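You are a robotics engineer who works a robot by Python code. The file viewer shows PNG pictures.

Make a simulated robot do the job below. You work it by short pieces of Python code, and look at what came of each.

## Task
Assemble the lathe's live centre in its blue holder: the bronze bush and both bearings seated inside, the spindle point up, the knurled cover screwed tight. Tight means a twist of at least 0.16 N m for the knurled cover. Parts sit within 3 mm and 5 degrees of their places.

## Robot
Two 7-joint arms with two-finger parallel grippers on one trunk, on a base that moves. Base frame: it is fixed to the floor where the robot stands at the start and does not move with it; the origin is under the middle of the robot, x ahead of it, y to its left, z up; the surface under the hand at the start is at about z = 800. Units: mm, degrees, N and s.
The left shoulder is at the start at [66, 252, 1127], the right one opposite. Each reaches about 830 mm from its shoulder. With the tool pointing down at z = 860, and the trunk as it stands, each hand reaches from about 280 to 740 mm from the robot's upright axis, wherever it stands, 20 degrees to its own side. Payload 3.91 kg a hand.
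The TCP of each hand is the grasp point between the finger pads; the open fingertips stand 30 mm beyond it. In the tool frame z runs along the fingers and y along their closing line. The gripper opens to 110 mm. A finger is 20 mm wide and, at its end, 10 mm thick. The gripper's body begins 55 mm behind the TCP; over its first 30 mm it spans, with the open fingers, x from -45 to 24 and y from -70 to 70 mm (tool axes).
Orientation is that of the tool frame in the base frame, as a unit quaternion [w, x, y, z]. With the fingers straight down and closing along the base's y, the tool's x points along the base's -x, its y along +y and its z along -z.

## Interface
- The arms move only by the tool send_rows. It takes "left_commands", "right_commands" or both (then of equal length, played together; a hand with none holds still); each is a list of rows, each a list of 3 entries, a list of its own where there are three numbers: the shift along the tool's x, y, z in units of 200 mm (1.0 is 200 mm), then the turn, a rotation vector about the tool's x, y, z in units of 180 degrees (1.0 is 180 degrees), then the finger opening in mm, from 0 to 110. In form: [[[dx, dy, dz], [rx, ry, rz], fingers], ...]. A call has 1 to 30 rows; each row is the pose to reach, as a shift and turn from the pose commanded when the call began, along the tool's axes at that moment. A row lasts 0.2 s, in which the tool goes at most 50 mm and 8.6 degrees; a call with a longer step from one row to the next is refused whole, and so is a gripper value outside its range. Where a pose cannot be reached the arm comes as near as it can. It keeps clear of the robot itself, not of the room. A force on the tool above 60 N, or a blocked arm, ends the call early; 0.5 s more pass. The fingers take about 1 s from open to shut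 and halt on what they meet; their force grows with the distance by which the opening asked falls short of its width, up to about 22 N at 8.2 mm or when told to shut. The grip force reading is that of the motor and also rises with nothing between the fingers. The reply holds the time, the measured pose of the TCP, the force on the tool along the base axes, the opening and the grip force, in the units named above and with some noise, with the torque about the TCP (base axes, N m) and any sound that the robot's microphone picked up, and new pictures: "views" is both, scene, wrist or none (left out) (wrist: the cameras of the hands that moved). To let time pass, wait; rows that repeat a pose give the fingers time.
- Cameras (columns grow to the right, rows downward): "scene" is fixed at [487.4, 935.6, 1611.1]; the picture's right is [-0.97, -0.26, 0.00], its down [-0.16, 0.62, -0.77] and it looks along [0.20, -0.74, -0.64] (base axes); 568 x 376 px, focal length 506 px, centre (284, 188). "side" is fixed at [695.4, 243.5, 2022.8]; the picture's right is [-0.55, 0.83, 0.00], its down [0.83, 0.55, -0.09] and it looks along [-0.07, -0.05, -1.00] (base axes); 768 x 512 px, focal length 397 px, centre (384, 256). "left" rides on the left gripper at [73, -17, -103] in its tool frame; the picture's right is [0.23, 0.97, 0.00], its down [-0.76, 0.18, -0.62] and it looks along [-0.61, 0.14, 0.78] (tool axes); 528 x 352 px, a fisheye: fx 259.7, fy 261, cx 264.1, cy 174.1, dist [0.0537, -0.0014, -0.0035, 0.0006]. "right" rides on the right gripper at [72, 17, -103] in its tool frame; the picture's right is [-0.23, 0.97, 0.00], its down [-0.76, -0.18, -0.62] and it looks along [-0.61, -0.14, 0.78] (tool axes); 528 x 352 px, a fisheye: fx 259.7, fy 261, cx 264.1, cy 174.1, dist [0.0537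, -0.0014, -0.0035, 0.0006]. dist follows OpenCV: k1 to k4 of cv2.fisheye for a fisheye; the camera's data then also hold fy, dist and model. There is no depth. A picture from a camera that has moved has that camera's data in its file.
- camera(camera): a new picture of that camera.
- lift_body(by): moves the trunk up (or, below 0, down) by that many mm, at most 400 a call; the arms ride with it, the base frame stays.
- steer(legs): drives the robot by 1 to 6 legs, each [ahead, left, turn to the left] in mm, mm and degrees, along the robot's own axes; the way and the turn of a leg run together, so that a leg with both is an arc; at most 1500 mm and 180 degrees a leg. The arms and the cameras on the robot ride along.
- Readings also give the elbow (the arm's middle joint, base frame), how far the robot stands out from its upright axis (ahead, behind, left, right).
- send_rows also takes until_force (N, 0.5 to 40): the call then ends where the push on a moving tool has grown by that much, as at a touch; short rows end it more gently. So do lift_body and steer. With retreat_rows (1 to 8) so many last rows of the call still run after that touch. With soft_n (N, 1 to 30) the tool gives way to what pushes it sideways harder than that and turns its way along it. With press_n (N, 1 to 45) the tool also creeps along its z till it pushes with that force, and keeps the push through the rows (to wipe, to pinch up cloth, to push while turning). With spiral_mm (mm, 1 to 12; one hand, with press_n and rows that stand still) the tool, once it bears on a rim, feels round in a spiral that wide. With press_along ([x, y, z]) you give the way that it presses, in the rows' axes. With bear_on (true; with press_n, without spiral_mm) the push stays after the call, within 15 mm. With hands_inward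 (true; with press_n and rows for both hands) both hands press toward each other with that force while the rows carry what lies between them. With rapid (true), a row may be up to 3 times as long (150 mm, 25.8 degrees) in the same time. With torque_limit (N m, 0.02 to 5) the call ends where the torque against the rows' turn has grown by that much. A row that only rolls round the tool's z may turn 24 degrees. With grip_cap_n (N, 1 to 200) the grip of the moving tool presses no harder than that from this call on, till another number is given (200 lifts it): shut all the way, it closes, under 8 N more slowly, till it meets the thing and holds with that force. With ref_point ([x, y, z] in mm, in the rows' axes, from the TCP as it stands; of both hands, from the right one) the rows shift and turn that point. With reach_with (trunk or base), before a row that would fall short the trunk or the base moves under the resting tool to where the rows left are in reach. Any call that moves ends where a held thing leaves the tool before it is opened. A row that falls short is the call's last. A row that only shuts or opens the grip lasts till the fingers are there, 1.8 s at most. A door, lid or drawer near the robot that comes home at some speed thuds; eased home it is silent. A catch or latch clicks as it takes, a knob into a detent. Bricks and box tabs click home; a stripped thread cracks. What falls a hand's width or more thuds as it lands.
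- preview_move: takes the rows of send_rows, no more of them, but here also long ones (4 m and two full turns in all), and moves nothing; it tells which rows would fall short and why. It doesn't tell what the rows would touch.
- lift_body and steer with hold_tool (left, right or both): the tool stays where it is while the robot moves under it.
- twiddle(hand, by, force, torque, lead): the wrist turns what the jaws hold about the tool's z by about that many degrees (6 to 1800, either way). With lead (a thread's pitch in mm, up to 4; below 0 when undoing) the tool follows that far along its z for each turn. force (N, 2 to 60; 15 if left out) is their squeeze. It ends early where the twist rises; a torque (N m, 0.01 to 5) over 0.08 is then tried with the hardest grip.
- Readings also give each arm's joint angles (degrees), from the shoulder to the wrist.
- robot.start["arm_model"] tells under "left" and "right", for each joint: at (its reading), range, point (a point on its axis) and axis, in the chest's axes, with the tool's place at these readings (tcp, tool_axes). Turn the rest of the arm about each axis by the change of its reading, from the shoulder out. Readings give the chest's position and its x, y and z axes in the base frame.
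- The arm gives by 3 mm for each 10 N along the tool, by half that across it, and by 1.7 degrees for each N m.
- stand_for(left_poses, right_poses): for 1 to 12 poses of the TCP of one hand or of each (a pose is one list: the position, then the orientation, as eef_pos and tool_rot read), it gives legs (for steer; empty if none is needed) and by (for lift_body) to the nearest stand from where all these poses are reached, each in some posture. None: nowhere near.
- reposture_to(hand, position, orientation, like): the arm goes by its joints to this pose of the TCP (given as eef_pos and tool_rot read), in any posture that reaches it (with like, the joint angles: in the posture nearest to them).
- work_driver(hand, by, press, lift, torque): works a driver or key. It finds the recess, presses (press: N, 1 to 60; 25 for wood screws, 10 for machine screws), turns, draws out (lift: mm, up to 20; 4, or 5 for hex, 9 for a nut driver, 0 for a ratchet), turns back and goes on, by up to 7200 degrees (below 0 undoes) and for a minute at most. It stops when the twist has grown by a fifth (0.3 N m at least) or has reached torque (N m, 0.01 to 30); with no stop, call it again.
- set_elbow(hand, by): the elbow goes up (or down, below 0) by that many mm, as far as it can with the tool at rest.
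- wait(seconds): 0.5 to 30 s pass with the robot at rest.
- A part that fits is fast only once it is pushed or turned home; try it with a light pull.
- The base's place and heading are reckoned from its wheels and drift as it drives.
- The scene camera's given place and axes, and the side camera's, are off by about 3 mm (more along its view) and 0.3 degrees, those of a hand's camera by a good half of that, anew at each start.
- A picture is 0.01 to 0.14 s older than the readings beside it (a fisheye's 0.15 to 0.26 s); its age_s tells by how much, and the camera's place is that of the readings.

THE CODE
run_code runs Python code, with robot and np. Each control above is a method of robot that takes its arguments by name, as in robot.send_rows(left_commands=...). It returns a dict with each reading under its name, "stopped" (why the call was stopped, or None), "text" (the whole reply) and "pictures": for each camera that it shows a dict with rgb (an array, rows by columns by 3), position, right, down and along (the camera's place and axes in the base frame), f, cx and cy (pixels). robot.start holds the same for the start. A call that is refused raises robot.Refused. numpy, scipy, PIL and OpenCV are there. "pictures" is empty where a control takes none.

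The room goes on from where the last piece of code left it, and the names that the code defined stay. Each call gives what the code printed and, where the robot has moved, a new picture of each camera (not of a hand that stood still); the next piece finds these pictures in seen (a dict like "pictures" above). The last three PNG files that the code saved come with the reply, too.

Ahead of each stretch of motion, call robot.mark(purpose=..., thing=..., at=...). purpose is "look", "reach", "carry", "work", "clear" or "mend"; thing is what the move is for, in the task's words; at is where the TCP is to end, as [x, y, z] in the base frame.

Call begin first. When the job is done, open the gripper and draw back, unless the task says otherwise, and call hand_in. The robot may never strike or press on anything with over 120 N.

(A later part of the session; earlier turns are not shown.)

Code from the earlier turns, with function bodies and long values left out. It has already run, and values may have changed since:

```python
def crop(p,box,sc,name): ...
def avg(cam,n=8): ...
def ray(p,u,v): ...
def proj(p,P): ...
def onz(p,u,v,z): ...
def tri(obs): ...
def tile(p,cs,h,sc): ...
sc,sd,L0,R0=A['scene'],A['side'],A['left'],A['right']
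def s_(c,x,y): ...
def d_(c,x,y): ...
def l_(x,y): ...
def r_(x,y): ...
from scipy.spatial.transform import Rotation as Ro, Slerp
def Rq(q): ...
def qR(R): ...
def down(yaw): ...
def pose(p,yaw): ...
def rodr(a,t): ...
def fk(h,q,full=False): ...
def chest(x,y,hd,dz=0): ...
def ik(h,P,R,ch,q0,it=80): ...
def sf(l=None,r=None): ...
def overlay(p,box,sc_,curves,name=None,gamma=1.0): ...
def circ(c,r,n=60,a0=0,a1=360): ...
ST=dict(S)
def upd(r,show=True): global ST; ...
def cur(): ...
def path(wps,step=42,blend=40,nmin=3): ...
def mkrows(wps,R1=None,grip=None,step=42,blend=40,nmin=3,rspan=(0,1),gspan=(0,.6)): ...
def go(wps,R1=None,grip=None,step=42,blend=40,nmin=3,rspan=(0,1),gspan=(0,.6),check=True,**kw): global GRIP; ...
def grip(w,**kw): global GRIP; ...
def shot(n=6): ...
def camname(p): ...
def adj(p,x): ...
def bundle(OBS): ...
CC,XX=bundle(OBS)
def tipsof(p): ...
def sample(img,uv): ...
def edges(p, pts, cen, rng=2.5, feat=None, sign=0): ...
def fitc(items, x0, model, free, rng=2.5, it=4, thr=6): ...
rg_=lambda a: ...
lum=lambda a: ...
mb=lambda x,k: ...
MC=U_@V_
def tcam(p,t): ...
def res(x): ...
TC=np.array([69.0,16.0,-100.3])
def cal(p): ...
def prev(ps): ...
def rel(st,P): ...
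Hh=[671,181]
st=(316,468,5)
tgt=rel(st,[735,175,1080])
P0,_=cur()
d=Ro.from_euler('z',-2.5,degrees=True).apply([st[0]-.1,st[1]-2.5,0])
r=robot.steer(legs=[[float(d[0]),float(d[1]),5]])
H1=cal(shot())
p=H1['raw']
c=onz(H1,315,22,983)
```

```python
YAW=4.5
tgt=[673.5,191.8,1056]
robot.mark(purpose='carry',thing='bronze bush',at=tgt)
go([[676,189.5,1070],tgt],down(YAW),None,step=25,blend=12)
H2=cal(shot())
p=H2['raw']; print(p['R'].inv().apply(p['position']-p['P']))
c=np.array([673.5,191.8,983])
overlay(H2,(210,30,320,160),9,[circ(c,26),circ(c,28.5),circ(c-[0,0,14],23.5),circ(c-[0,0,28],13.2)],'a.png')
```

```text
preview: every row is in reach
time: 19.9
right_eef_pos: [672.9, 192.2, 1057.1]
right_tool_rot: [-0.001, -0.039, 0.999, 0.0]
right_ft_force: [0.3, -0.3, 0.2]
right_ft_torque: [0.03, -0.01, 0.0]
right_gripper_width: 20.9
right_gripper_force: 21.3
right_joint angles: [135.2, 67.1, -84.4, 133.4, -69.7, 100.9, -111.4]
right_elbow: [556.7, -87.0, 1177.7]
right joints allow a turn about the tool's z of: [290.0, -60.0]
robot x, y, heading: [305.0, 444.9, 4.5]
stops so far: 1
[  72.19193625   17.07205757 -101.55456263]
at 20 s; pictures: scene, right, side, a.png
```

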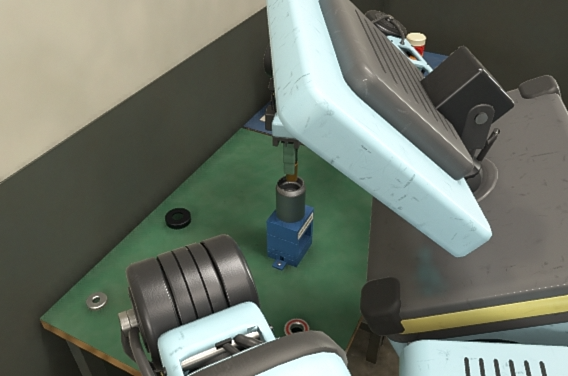

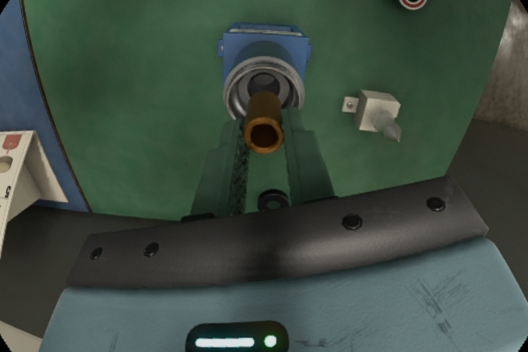

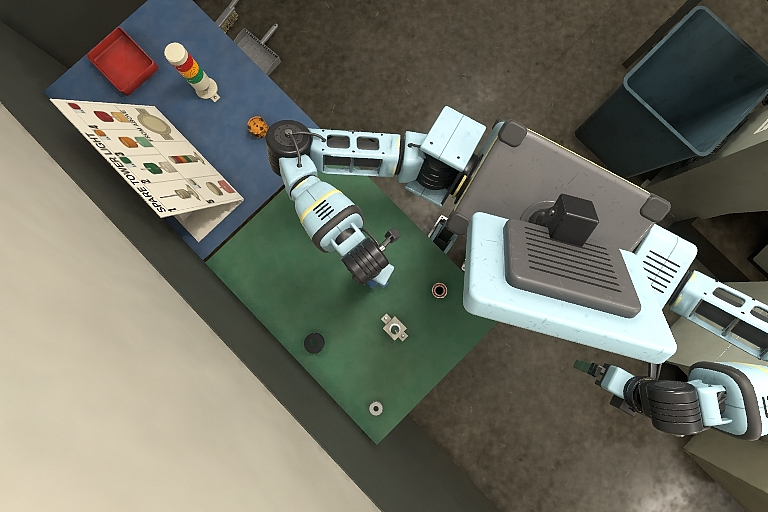

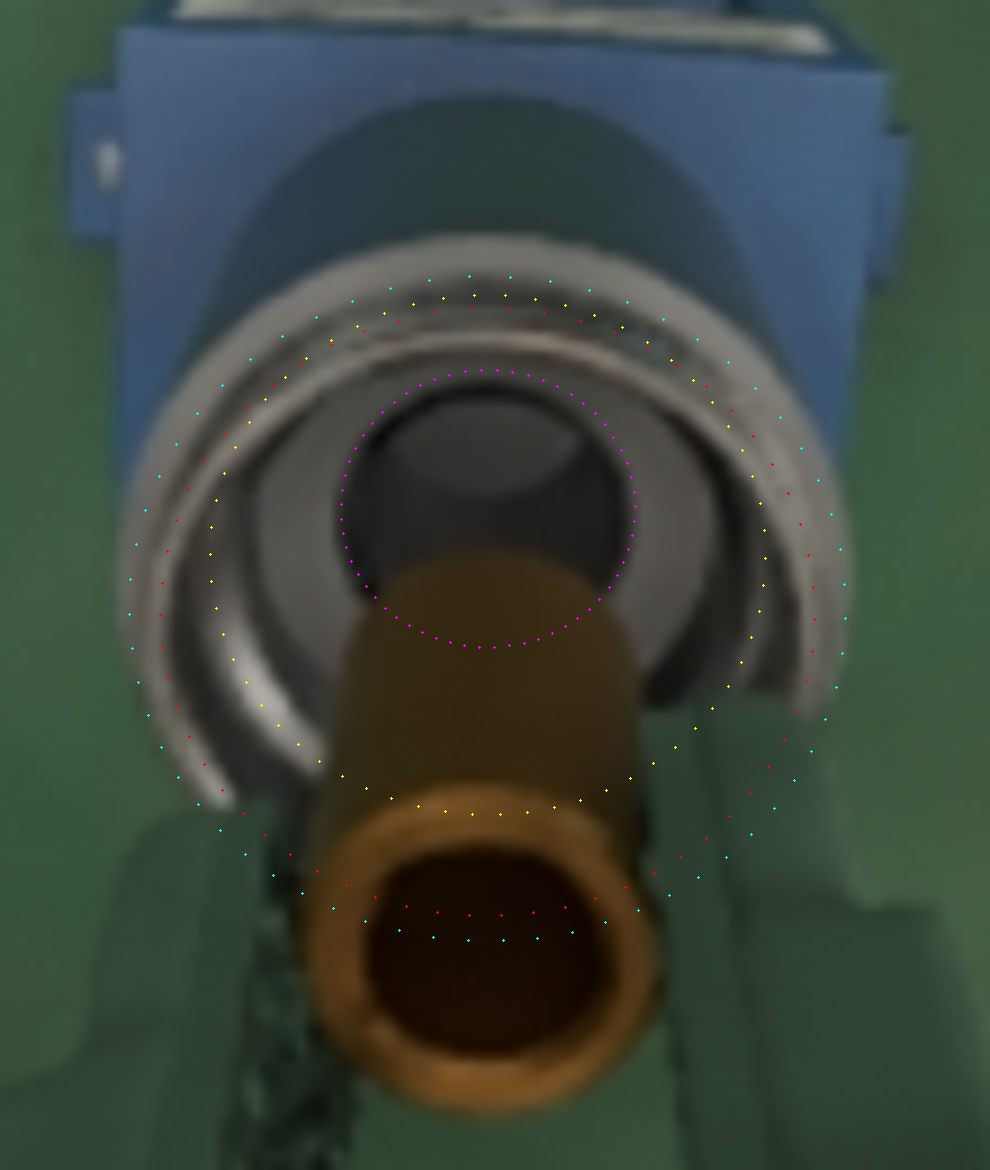

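```python
def cal2(p):
    p=p.get('raw',p); q=dict(p); M=np.array([p['right'],p['down'],p['along']]).T
    q['position']=p['position']+M@(MC@(TC-np.array([72.3,17.3,-102.8]))); q['raw']=p; return q
# x,y,z0,r_rim, d_sh,r_sh, d_floor,r_ch,r_floor, d_bot,r_bot, d_step,r_step
def mh(x,k):
    d,r={'rim':(0,x[3]),'sh':(x[4],x[5]),'ch':(x[6],x[7]),'fl':(x[6],x[8]),'bot':(x[9],x[10]),'st':(x[11],x[12])}[k]
    return np.array([x[0],x[1],x[2]-d]),r
def hitems(a,b):
    return [(a,'rim',-20,125,lum,1),(a,'sh',-120,-30,lum,-1),(a,'ch',0,360,lum,1),(a,'fl',10,110,lum,-1),(a,'bot',-10,90,lum,-1),(a,'st',-10,85,lum,-1),
            (b,'rim',75,300,lum,1),(b,'sh',90,255,lum,-1),(b,'ch',50,300,lum,1),(b,'fl',50,100,lum,-1),(b,'fl',250,300,lum,-1),(b,'bot',-50,35,lum,-1),(b,'st',275,310,lum,-1),(b,'st',55,80,lum,-1)]
x0=[674.5,191.8,983.5,25.4,10,30.5,28,13.1,21.2,68,11.3,13,23.8]
for f in (cal2,lambda p:p):
    a,b=f(H1),f(H2)
    XH=fitc(hitems(a,b),x0,mh,list(range(13)),rng=2,thr=3)
    print(tri([(a,355+997/14,40+800/14),(b,398.5,141)]))
cs=[circ(*mh(XH,k)) for k in ('rim','sh','ch','fl','bot','st')]
overlay(H2,(210,30,320,160),9,cs,'a.png');overlay(H1,(262,0,366,72),12,cs,'b.png')
for z in (20,22,24):
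    c=onz(H2,264,135.3,H2['P'][2]-z)
    xb=fitc([(H2,'top',-100,80,rg_,-1),(H2,'bot',100,230,rg_,-1),(H2,'in',0,360,lum,1)],[*c,11.2,39,7.4],mb,[0,1,3,4,5],thr=3)
    print(H2['R'].inv().apply(xb[:3]-H2['P']))
sc3=avg('scene',4); crop(sc3,(262,135,322,205),12,'c.png')
```

```text
fit [673.61 191.55 988.68  24.77  14.1   29.92  28.88  13.01  20.23  77.
  12.95   7.02  22.19] rms 0.49 n 420
(array([779. , 344.4, 899.7]), [array([-0.8, -0.5]), array([0.8, 0.5])])
fit [673.64 191.43 987.29  24.52  11.03  30.25  29.9   13.05  20.27  68.15
  10.71  17.25  24.59] rms 0.28 n 438
(array([778.8, 344.6, 899.3]), [array([-0.1, -0.1]), array([0.1, 0.1])])
fit [ 672.08  192.03 1037.1    11.04   38.58    7.47] rms 0.45 n 155
[ 0.79222337 -0.10979165 20.00161507]
fit [ 673.22  191.86 1035.1    11.19   39.29    7.6 ] rms 0.43 n 154
[-0.33687177 -0.36875897 21.99934185]
fit [ 674.36  191.67 1033.1    11.38   40.01    7.72] rms 0.4 n 153
[-1.46609171 -0.6459442  23.99706696]
at 20 s; pictures: a.png, b.png, c.png
```

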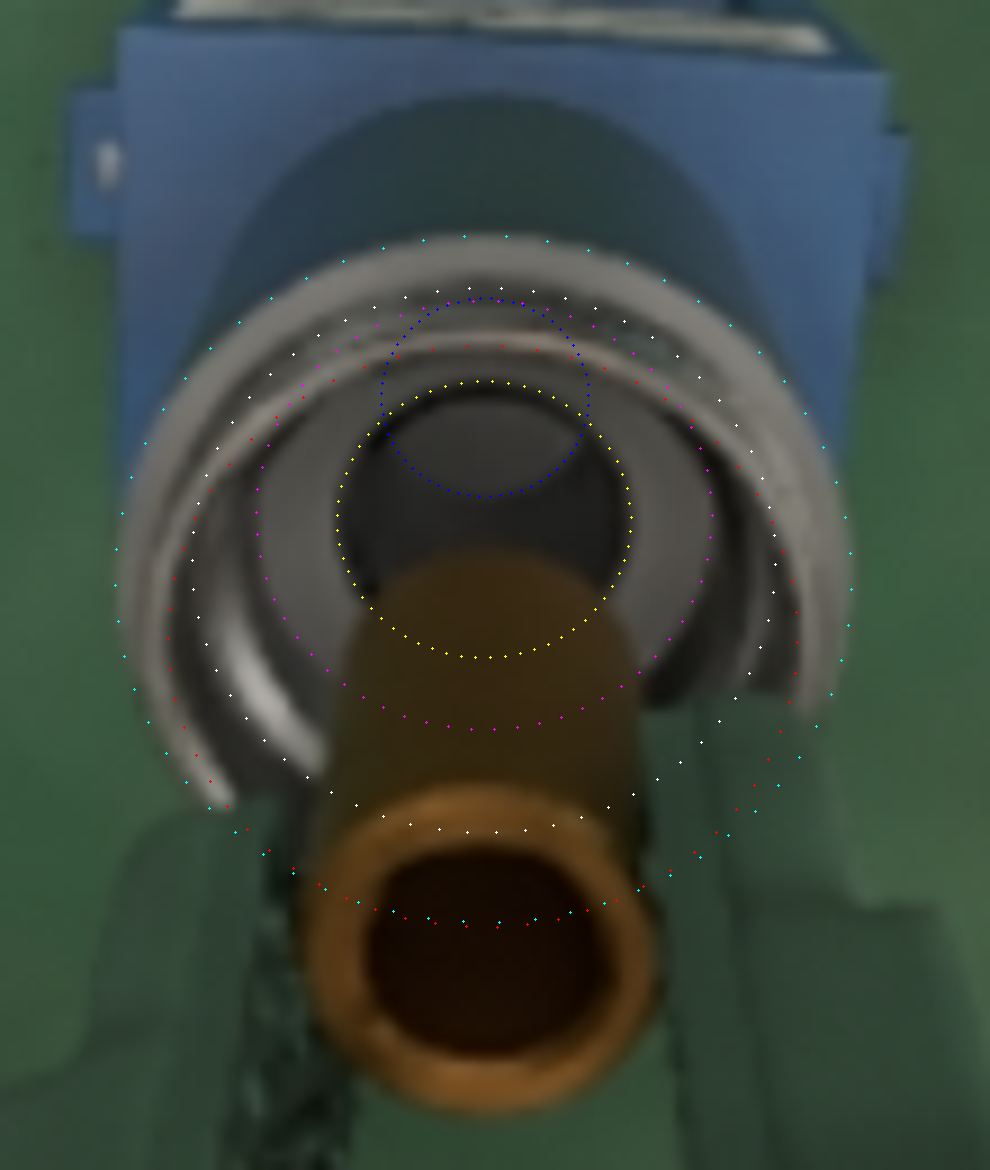

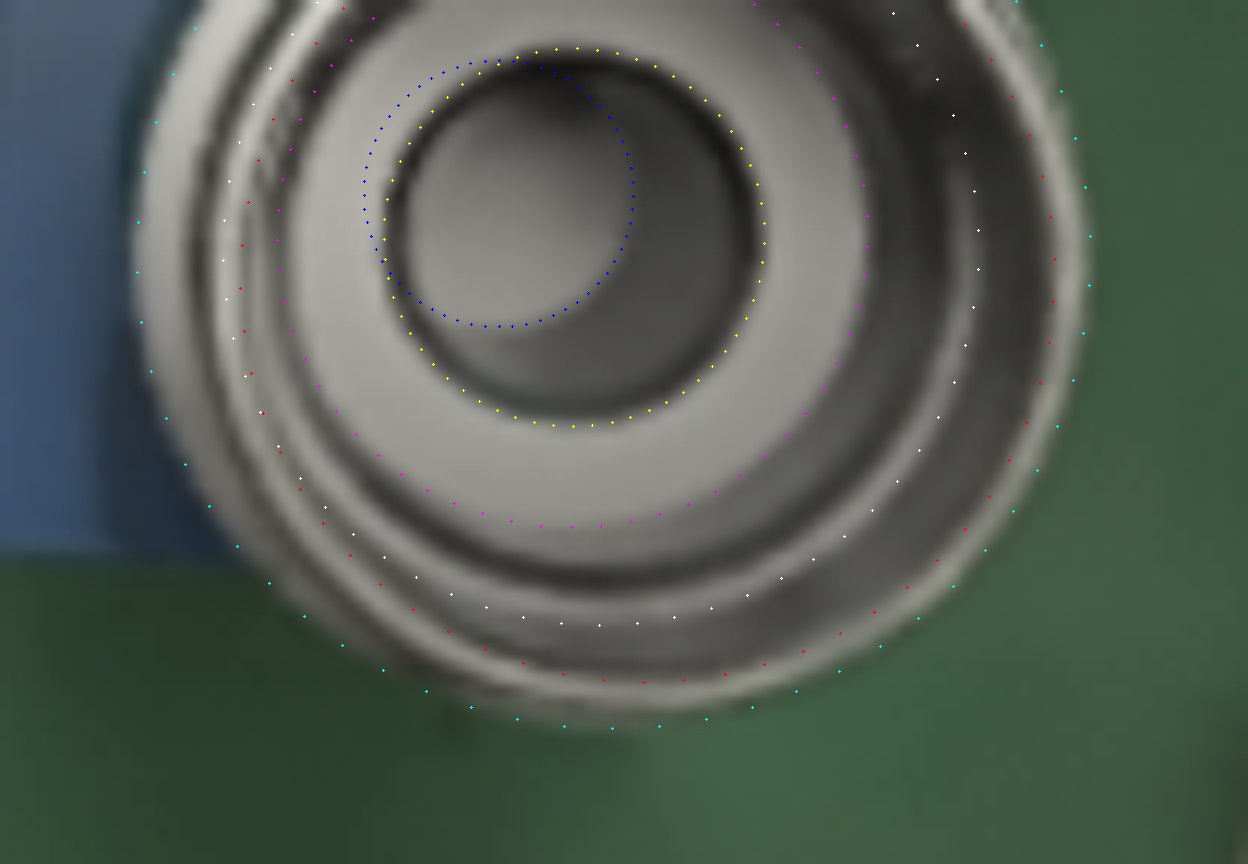

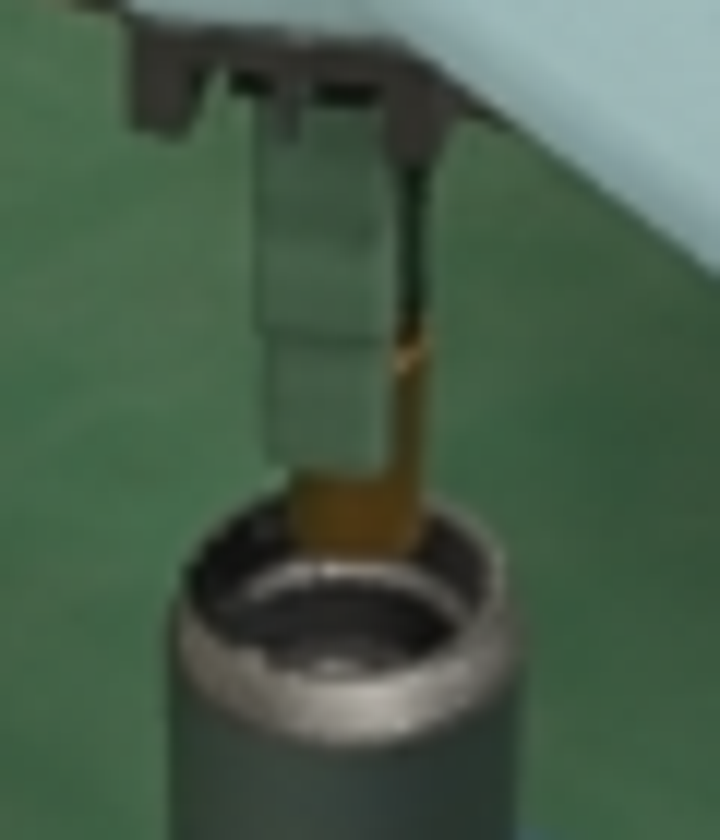

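```python
tgt=[673.3,191.7,1008]
robot.mark(purpose='carry',thing='bronze bush',at=tgt)
go([[673.3,191.7,1045],tgt],down(YAW),None,step=5,blend=3,until_force=4)
H3=cal(shot())
overlay(H3,(195,50,335,190),8,cs,'a.png',gamma=.7)
sc3=avg('scene',4); crop(sc3,(262,145,322,215),12,'c.png')
```

```text
preview: every row is in reach
time: 22.9
right_eef_pos: [673.9, 190.6, 1011.8]
right_tool_rot: [-0.001, -0.039, 0.999, 0.0]
right_ft_force: [0.3, 0.4, -0.8]
right_ft_torque: [-0.01, -0.05, 0.0]
right_gripper_width: 20.9
right_gripper_force: 22.2
right_joint angles: [131.9, 68.6, -89.3, 136.0, -76.3, 96.0, -111.9]
right_elbow: [557.8, -92.1, 1164.8]
right joints allow a turn about the tool's z of: [280.0, -60.0]
robot x, y, heading: [305.0, 444.9, 4.5]
stops so far: 1
stopped in row 13 (right hand): the force on the tool changed by as much as was asked; the commanded pose now lies on the row's line, as far along as the tool got
at 23 s; pictures: scene, right, side, a.png, c.png
```

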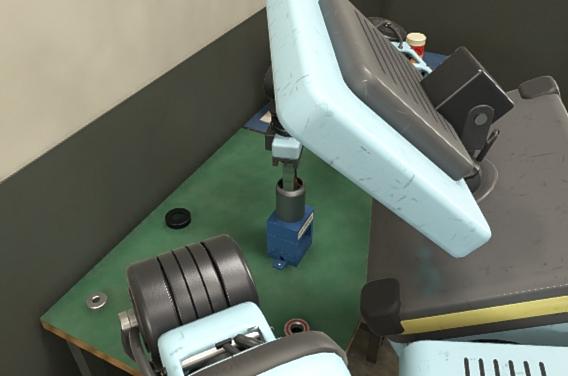

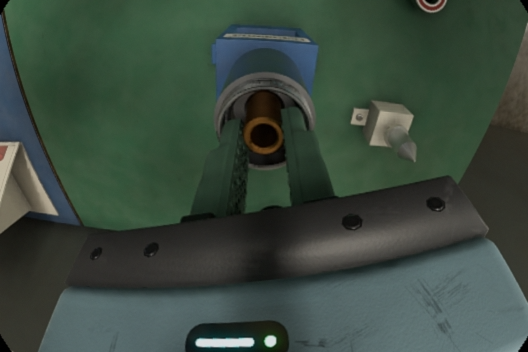

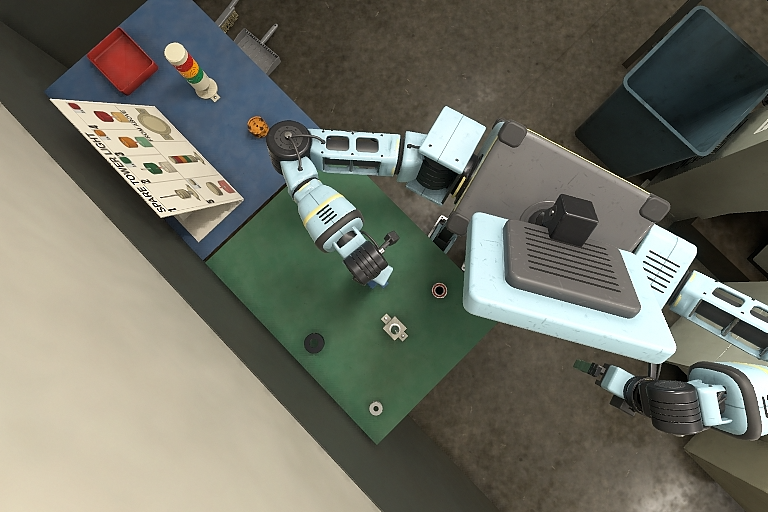

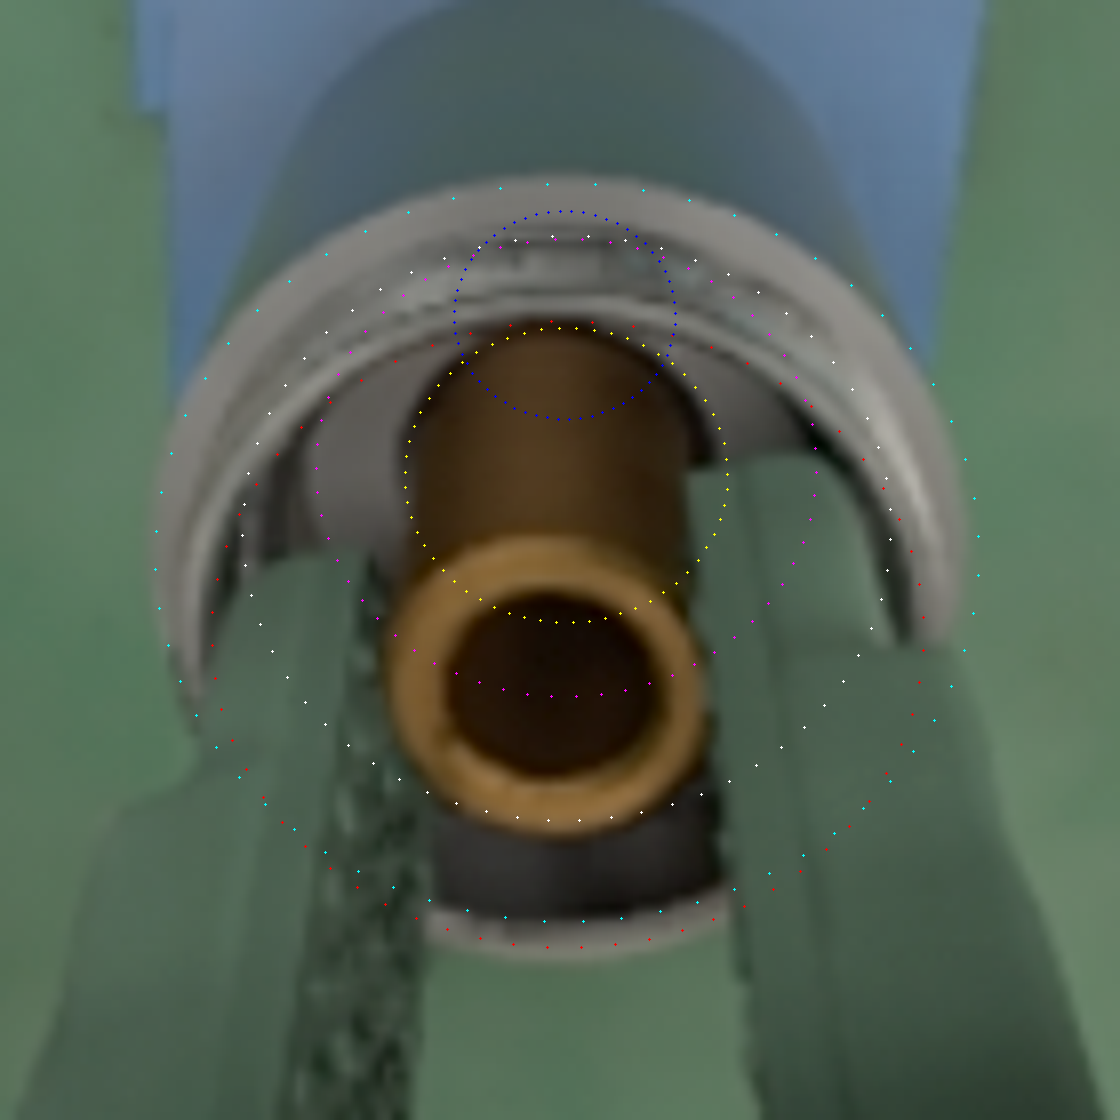

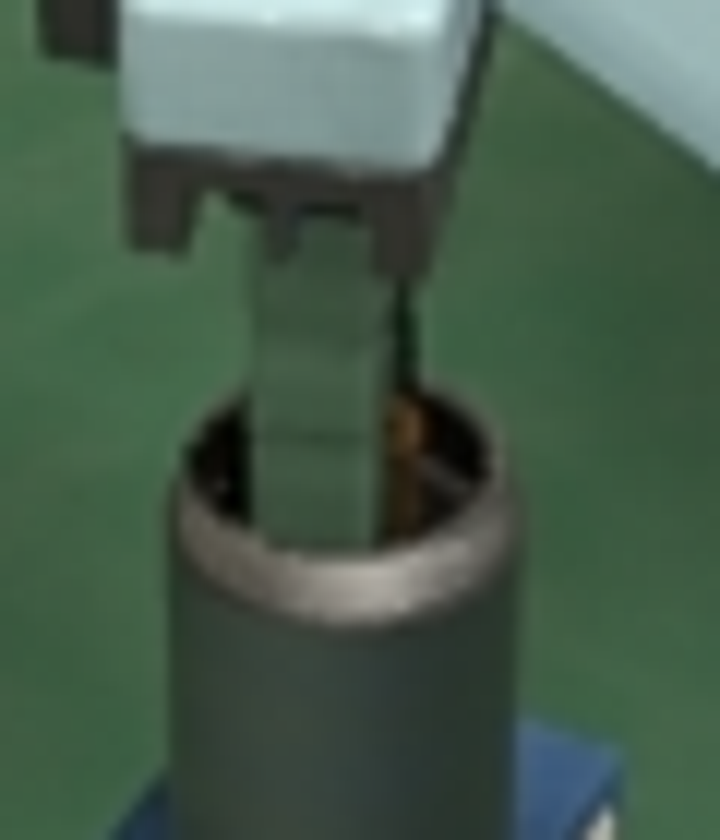

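```python
it3=lambda p:[(p,'rim',100,270,lum,1),(p,'sh',95,255,lum,-1),(p,'rim',-25,15,lum,1),(p,'fl',230,270,lum,-1)]
XH3=fitc(hitems(H1,H2)+it3(H3),XH,mh,list(range(13)),rng=2,thr=3)
x=fitc(it3(H3),XH3,mh,[0,1,2],rng=2,thr=3)
x=fitc(it3(H3),XH3,mh,[0,1],rng=2,thr=3)
c=onz(H3,263.5,135.3,H3['P'][2]-22)
xb=fitc([(H3,'top',-100,80,rg_,-1),(H3,'in',0,360,lum,1)],[*c,11.2,39,7.4],mb,[0,1,3,5],thr=3)
print(H3['R'].inv().apply(xb[:3]-H3['P']))
p=H3['raw']; print(p['R'].inv().apply(p['position']-p['P']))
```

```text
fit [673.56 191.28 987.    24.64  12.07  30.15  29.31  13.04  20.35  68.55
  10.96  16.64  24.66] rms 0.42 n 526
fit [673.33 190.77 986.82  24.64  12.07  30.15  29.31  13.04  20.35  68.55
  10.96  16.64  24.66] rms 0.28 n 91
fit [673.27 190.78 987.    24.64  12.07  30.15  29.31  13.04  20.35  68.55
  10.96  16.64  24.66] rms 0.28 n 92
fit [674.16 190.36 989.8   11.34  39.     7.66] rms 0.42 n 129
[-0.28506421 -0.26468052 21.99945353]
[  71.39691893   18.31369353 -103.65605914]
at 23 s; pictures: none, as the robot has not moved
```

```python
tgt=[673.4,190.9,1005.5]
robot.mark(purpose='carry',thing='bronze bush',at=tgt)
go([tgt],None,None,step=2,until_force=4,check=False)
H4=cal(shot())
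overlay(H4,(195,50,335,190),8,[],'a.png',gamma=.7)
```

```text
time: 24.2
right_eef_pos: [673.2, 191.1, 1006.0]
right_tool_rot: [-0.001, -0.039, 0.999, 0.0]
right_ft_force: [-0.2, -0.6, -1.3]
right_ft_torque: [-0.02, -0.01, -0.03]
right_gripper_width: 21.2
right_gripper_force: 22.1
right_joint angles: [131.1, 68.7, -89.6, 136.4, -77.2, 95.4, -111.7]
right_elbow: [556.4, -90.5, 1161.1]
right joints allow a turn about the tool's z of: [280.0, -60.0]
robot x, y, heading: [305.0, 444.9, 4.5]
stops so far: 1
at 24 s; pictures: scene, right, side, a.png
```

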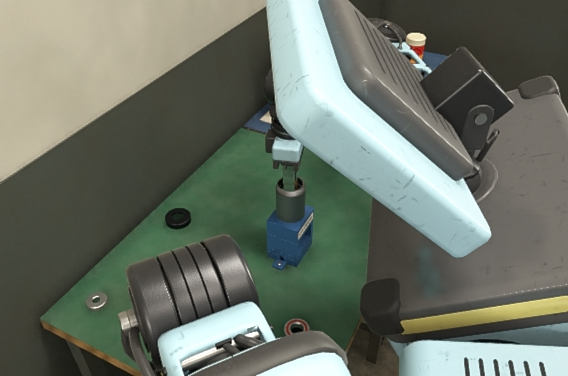

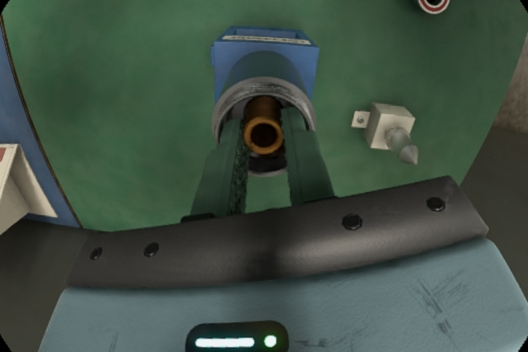

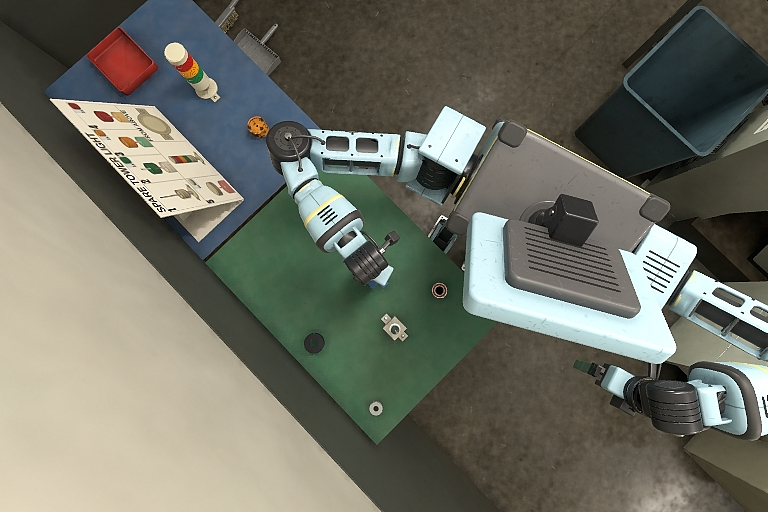

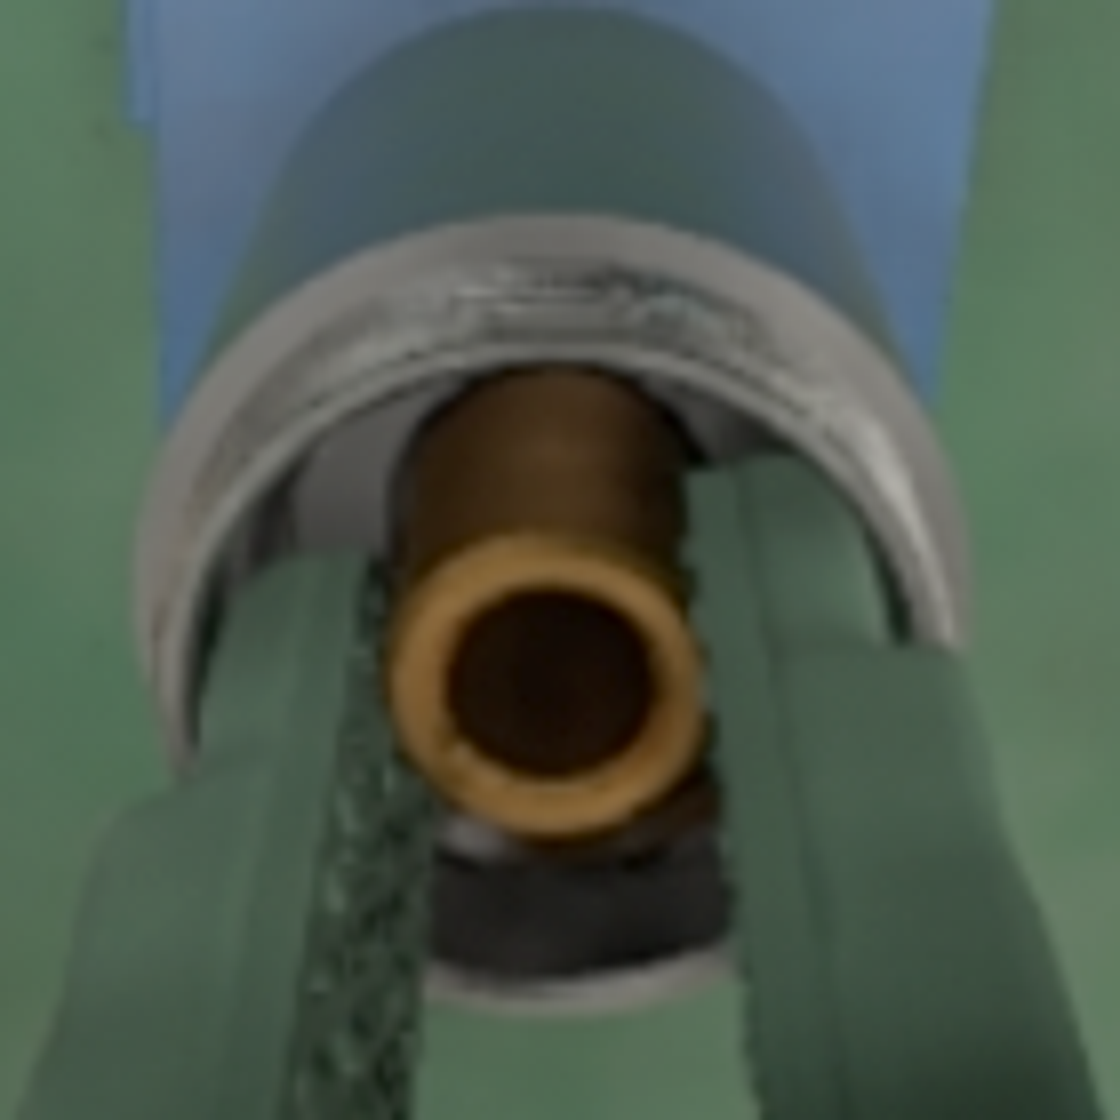

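```python
robot.mark(purpose='clear',thing='bronze bush',at=[673.2,191.1,1006])
r=robot.send_rows(right_commands=[[[0,0,0],[0,0,0],24.3]]*2); GRIP=24.3; upd(r)
H5=cal(shot())
XH=XH3.copy(); XH[:2]=[673.4,191.0]
overlay(H5,(195,50,335,190),8,[circ(XH[:3]-[0,0,29.5],11.2)],'a.png',gamma=.7)
```

```text
time: 24.8
right_eef_pos: [672.8, 190.8, 1005.9]
right_tool_rot: [0.0, -0.039, 0.999, -0.001]
right_ft_force: [0.2, 0.2, -0.6]
right_mean force: [0.69, -0.14, -0.26]
right_ft_torque: [0.01, -0.04, -0.07]
right_gripper_width: 23.1
right_gripper_force: 0.0
right_joint angles: [131.1, 68.8, -89.6, 136.5, -77.2, 95.4, -111.7]
right_elbow: [556.4, -90.5, 1161.1]
right joints allow a turn about the tool's z of: [280.0, -60.0]
robot x, y, heading: [305.0, 444.9, 4.5]
stops so far: 1
at 25 s; pictures: scene, side, a.png
```

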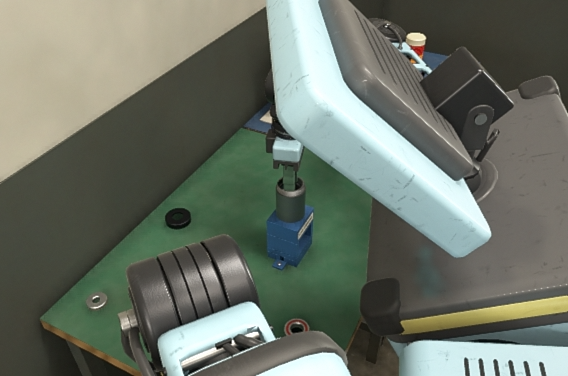

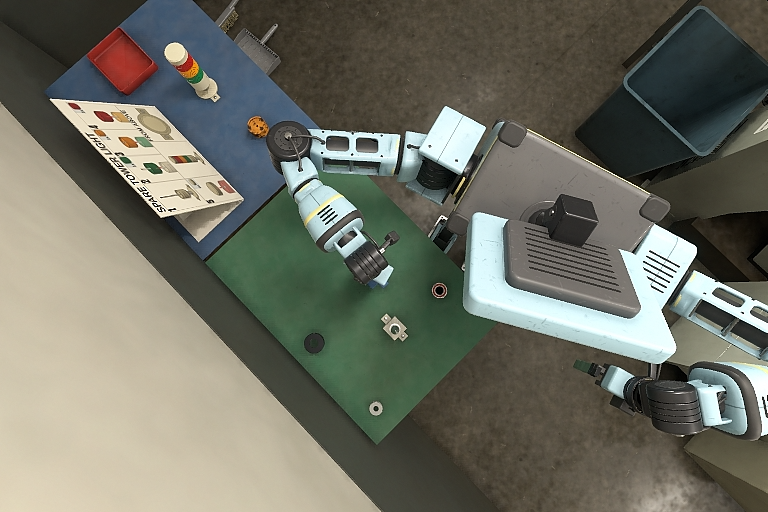

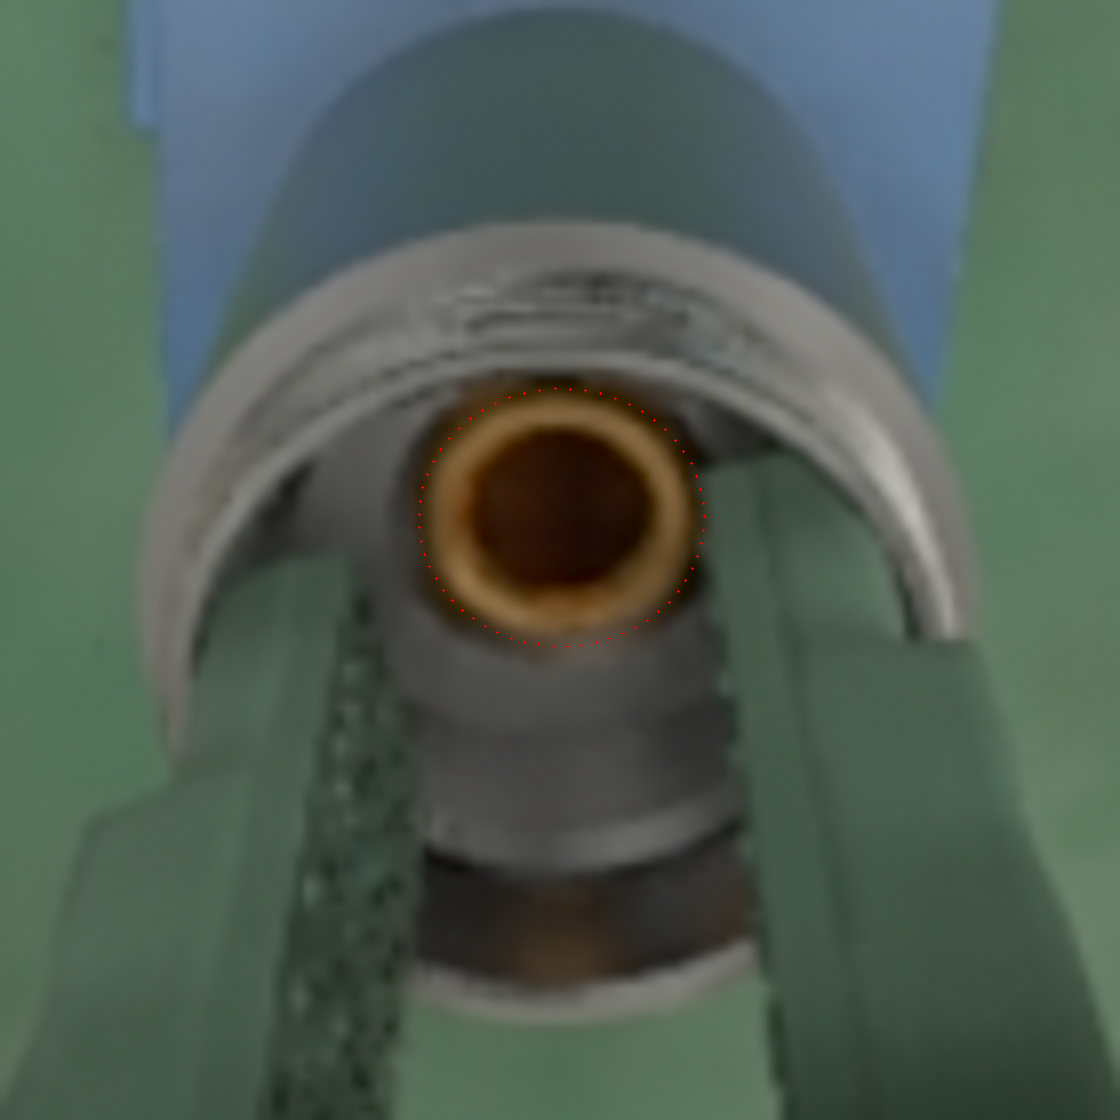

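```python
sca,sda=adj(sc,CC[0]),adj(sd,CC[1])
def line_edge(p,us,vguess):
    g=p['f32'].mean(2); out=[]
    for u in us:
        v0=int(vguess(u)); col=g[v0-8:v0+9,u]; d=-np.diff(col); k=d.argmax(); w=d[k-1:k+2]; out.append((u+.5,v0-8+1+(w*np.arange(k-1,k+2)).sum()/w.sum()))
    return out
e1=line_edge(sc,[10,250],lambda u:180-u*180/277); e2=line_edge(sd,[20,360],lambda u:97+u*415/381); print(e1,e2)
n1=np.cross(ray(sca,*e1[0]),ray(sca,*e1[1]))
W=[]
for uv in e2:
    d=ray(sda,*uv); W.append(sda['position']+d*((sca['position']-sda['position'])@n1)/(d@n1))
print(W); tw=(W[1]-W[0])[:2]; tw/=np.linalg.norm(tw); nw=np.array([tw[1],-tw[0]]); print(nw)
for k in('thrust','cover'): print(k,'to wall',(W[1][:2]-XX[k][:2])@nw)
print('table edge to wall',(W[1][:2]-onz(sda,377,444,798)[:2])@nw)
print(onz(H1,418.5,179,808))
for y in (4.5,20,40):
    print(y,prev([([672.8,190.8,1045],down(4.5)),([780,240,1030],down((y+4.5)/2)),([1008,429,870],down(y)),([1008,429,830],down(y))]))
sd3=avg('side',4); Pn=np.array(ST['right_eef_pos'])-[4.3,8.9,0]
overlay(adj(sd3,CC[1]),(290,180,430,320),8,[circ(Pn+[0,0,190],60),circ(Pn+[0,0,100],60)],'a.png')
```

```text
[(10.5, np.float64(175.35393260633538)), (250.5, np.float64(16.734667483937848))] [(20.5, np.float64(123.61852059094119)), (360.5, np.float64(489.0739597232879))]
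[array([ 846.74465186, -714.96661634, 1089.73158111]), array([1092.87427321,  444.13837913, 1098.95689048])]
[ 0.97818976 -0.20771326]
thrust to wall 83.20671974999046
cover to wall 85.78949101638557
table edge to wall 11.736572390336425
[1002.47825577  427.30688708  808.        ]
4.5 right hand would fall short: row 3, 4 (row 3: the arm is stretched; short by 26.0 mm and 0.0 degrees; the last pose is in reach with the trunk moved by -150.0 mm; with reach_with the robot looks for a place from which the rows are in reach)
20 right hand would fall short: row 3, 4 (row 3: joint 7 at its end (1 is at the shoulder); short by 26.0 mm and 1.0 degrees; the last pose is in reach with the trunk moved by -150.0 mm; with reach_with the robot looks for a place from which the rows are in reach)
40 right hand would fall short: row 3, 4 (row 3: joint 7 at its end (1 is at the shoulder); short by 66.0 mm and 4.0 degrees; the last pose is in reach with the trunk moved by -150.0 mm; with reach_with the robot looks for a place from which the rows are in reach)
at 25 s; pictures: scene, side, a.png
```

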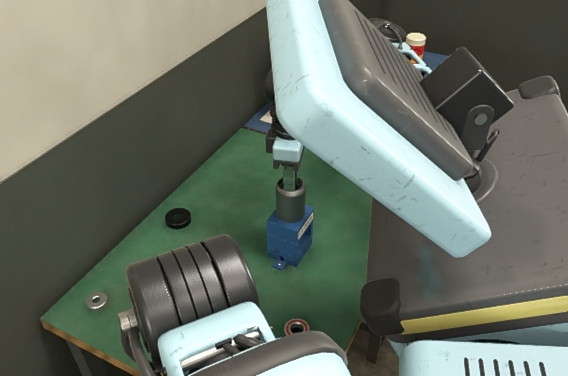

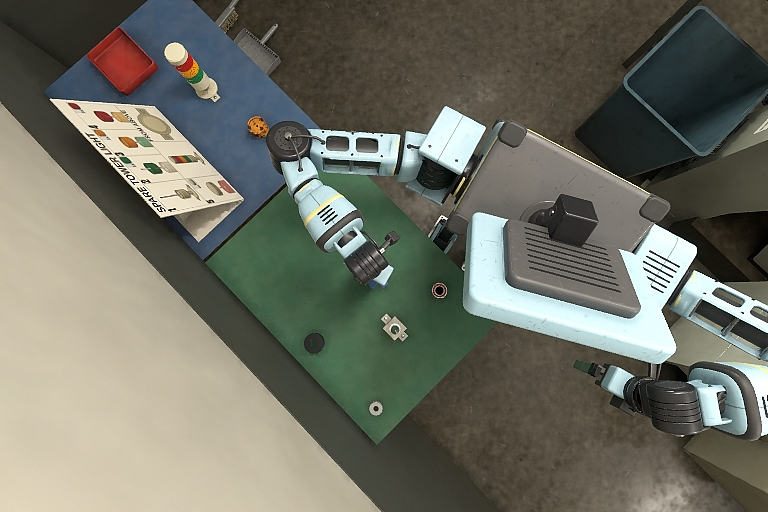

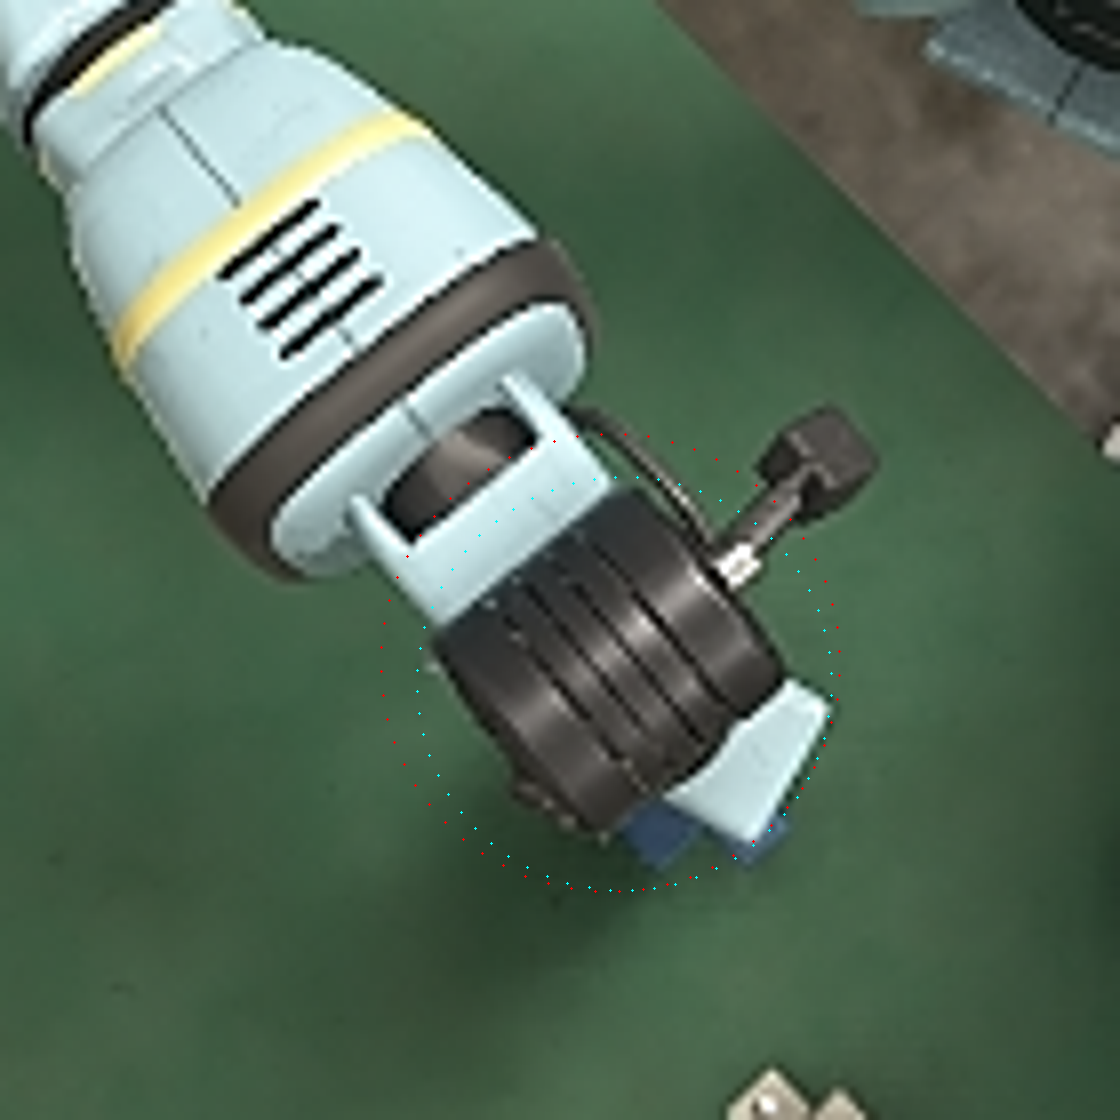

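```python
def lean(yaw,t): return Ro.from_euler('z',yaw,degrees=True)*Ro.from_euler('y',-t,degrees=True)*Rq([0,0,1,0])
def tcpfor(G,R,off=(0,0,28)): return np.array(G,float)-R.apply(off)
for t_ in (8,9,10):
    R=lean(4.5,t_)
    print(t_,prev([([672.8,190.8,1045],down(4.5)),([780,265,1020],R),(tcpfor([1010,430,835],R),R),(tcpfor([1010,430,802],R),R),(tcpfor([1000,425,860],R),R),([800,270,1020],R),(tcpfor([673,191,1020],R),R),(tcpfor([673,191,985],R),R)]))
```

```text
8 right hand would fall short: row 4 (row 4: the arm is stretched; short by 8.0 mm and 0.0 degrees; another posture of the arm reaches the last pose; with reach_with the robot looks for a place from which the rows are in reach)
9 every row is in reach
10 every row is in reach
at 25 s; pictures: scene, side
```

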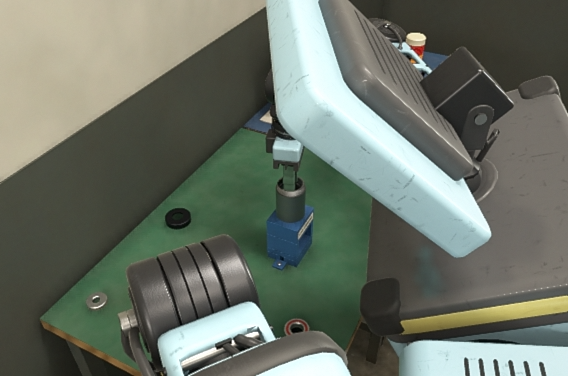

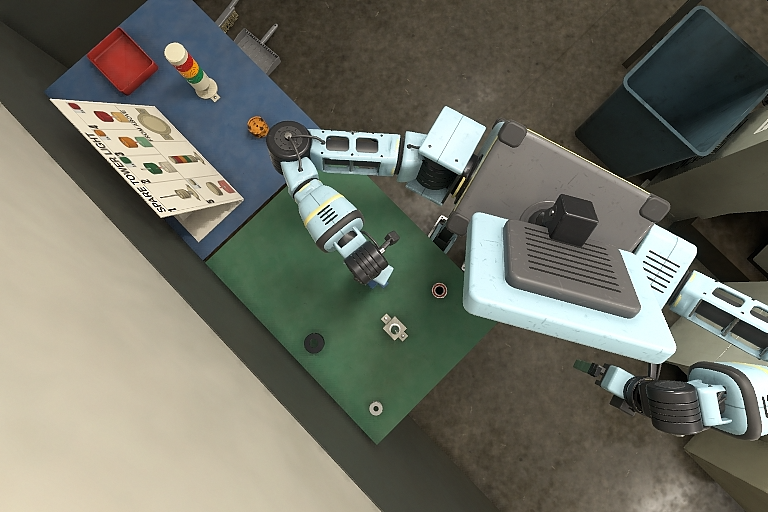

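```python
RL=lean(4.5,9.5)
tgt=[935,405,875]
robot.mark(purpose='reach',thing='thrust bearing',at=[1003,428,830])
wps=[[672.9,190.9,1062],[790,280,1010],tgt]
rows=mkrows(wps,RL,60,step=38,blend=22,rspan=(.14,.9),gspan=(.2,1)); print([np.round(np.array(r[0])*200,1).tolist() for r in rows[:4]],len(rows))
go(wps,RL,60,step=38,blend=22,rspan=(.14,.9),gspan=(.2,1))
T1=cal(shot())
c=np.array([1008,429,806.])
uv=proj(T1,c)[0].astype(int); print(uv)
overlay(T1,(uv[0]-50,uv[1]-45,uv[0]+50,uv[1]+45),10,[circ(c,20),circ(c,7.5),circ(c-[0,0,9],20)],'a.png',gamma=.8)
```

```text
[[-0.0, -0.0, -8.2], [-0.1, -0.0, -28.0], [-12.0, 7.6, -50.4], [-39.9, 25.7, -39.4]] 15
preview: every row is in reach
time: 28.2
right_eef_pos: [936.9, 404.7, 874.7]
right_tool_rot: [0.083, -0.039, 0.996, 0.003]
right_ft_force: [1.1, -0.5, 0.2]
right_ft_torque: [0.01, 0.02, 0.0]
right_gripper_width: 60.1
right_gripper_force: 0.0
right_joint angles: [114.0, 15.6, -96.6, 69.2, -98.5, 76.2, -124.8]
right_elbow: [718.4, 159.1, 1106.9]
right joints allow a turn about the tool's z of: [300.0, -40.0]
robot x, y, heading: [305.0, 444.9, 4.5]
stops so far: 1
[302 157]
at 28 s; pictures: scene, right, side, a.png
```

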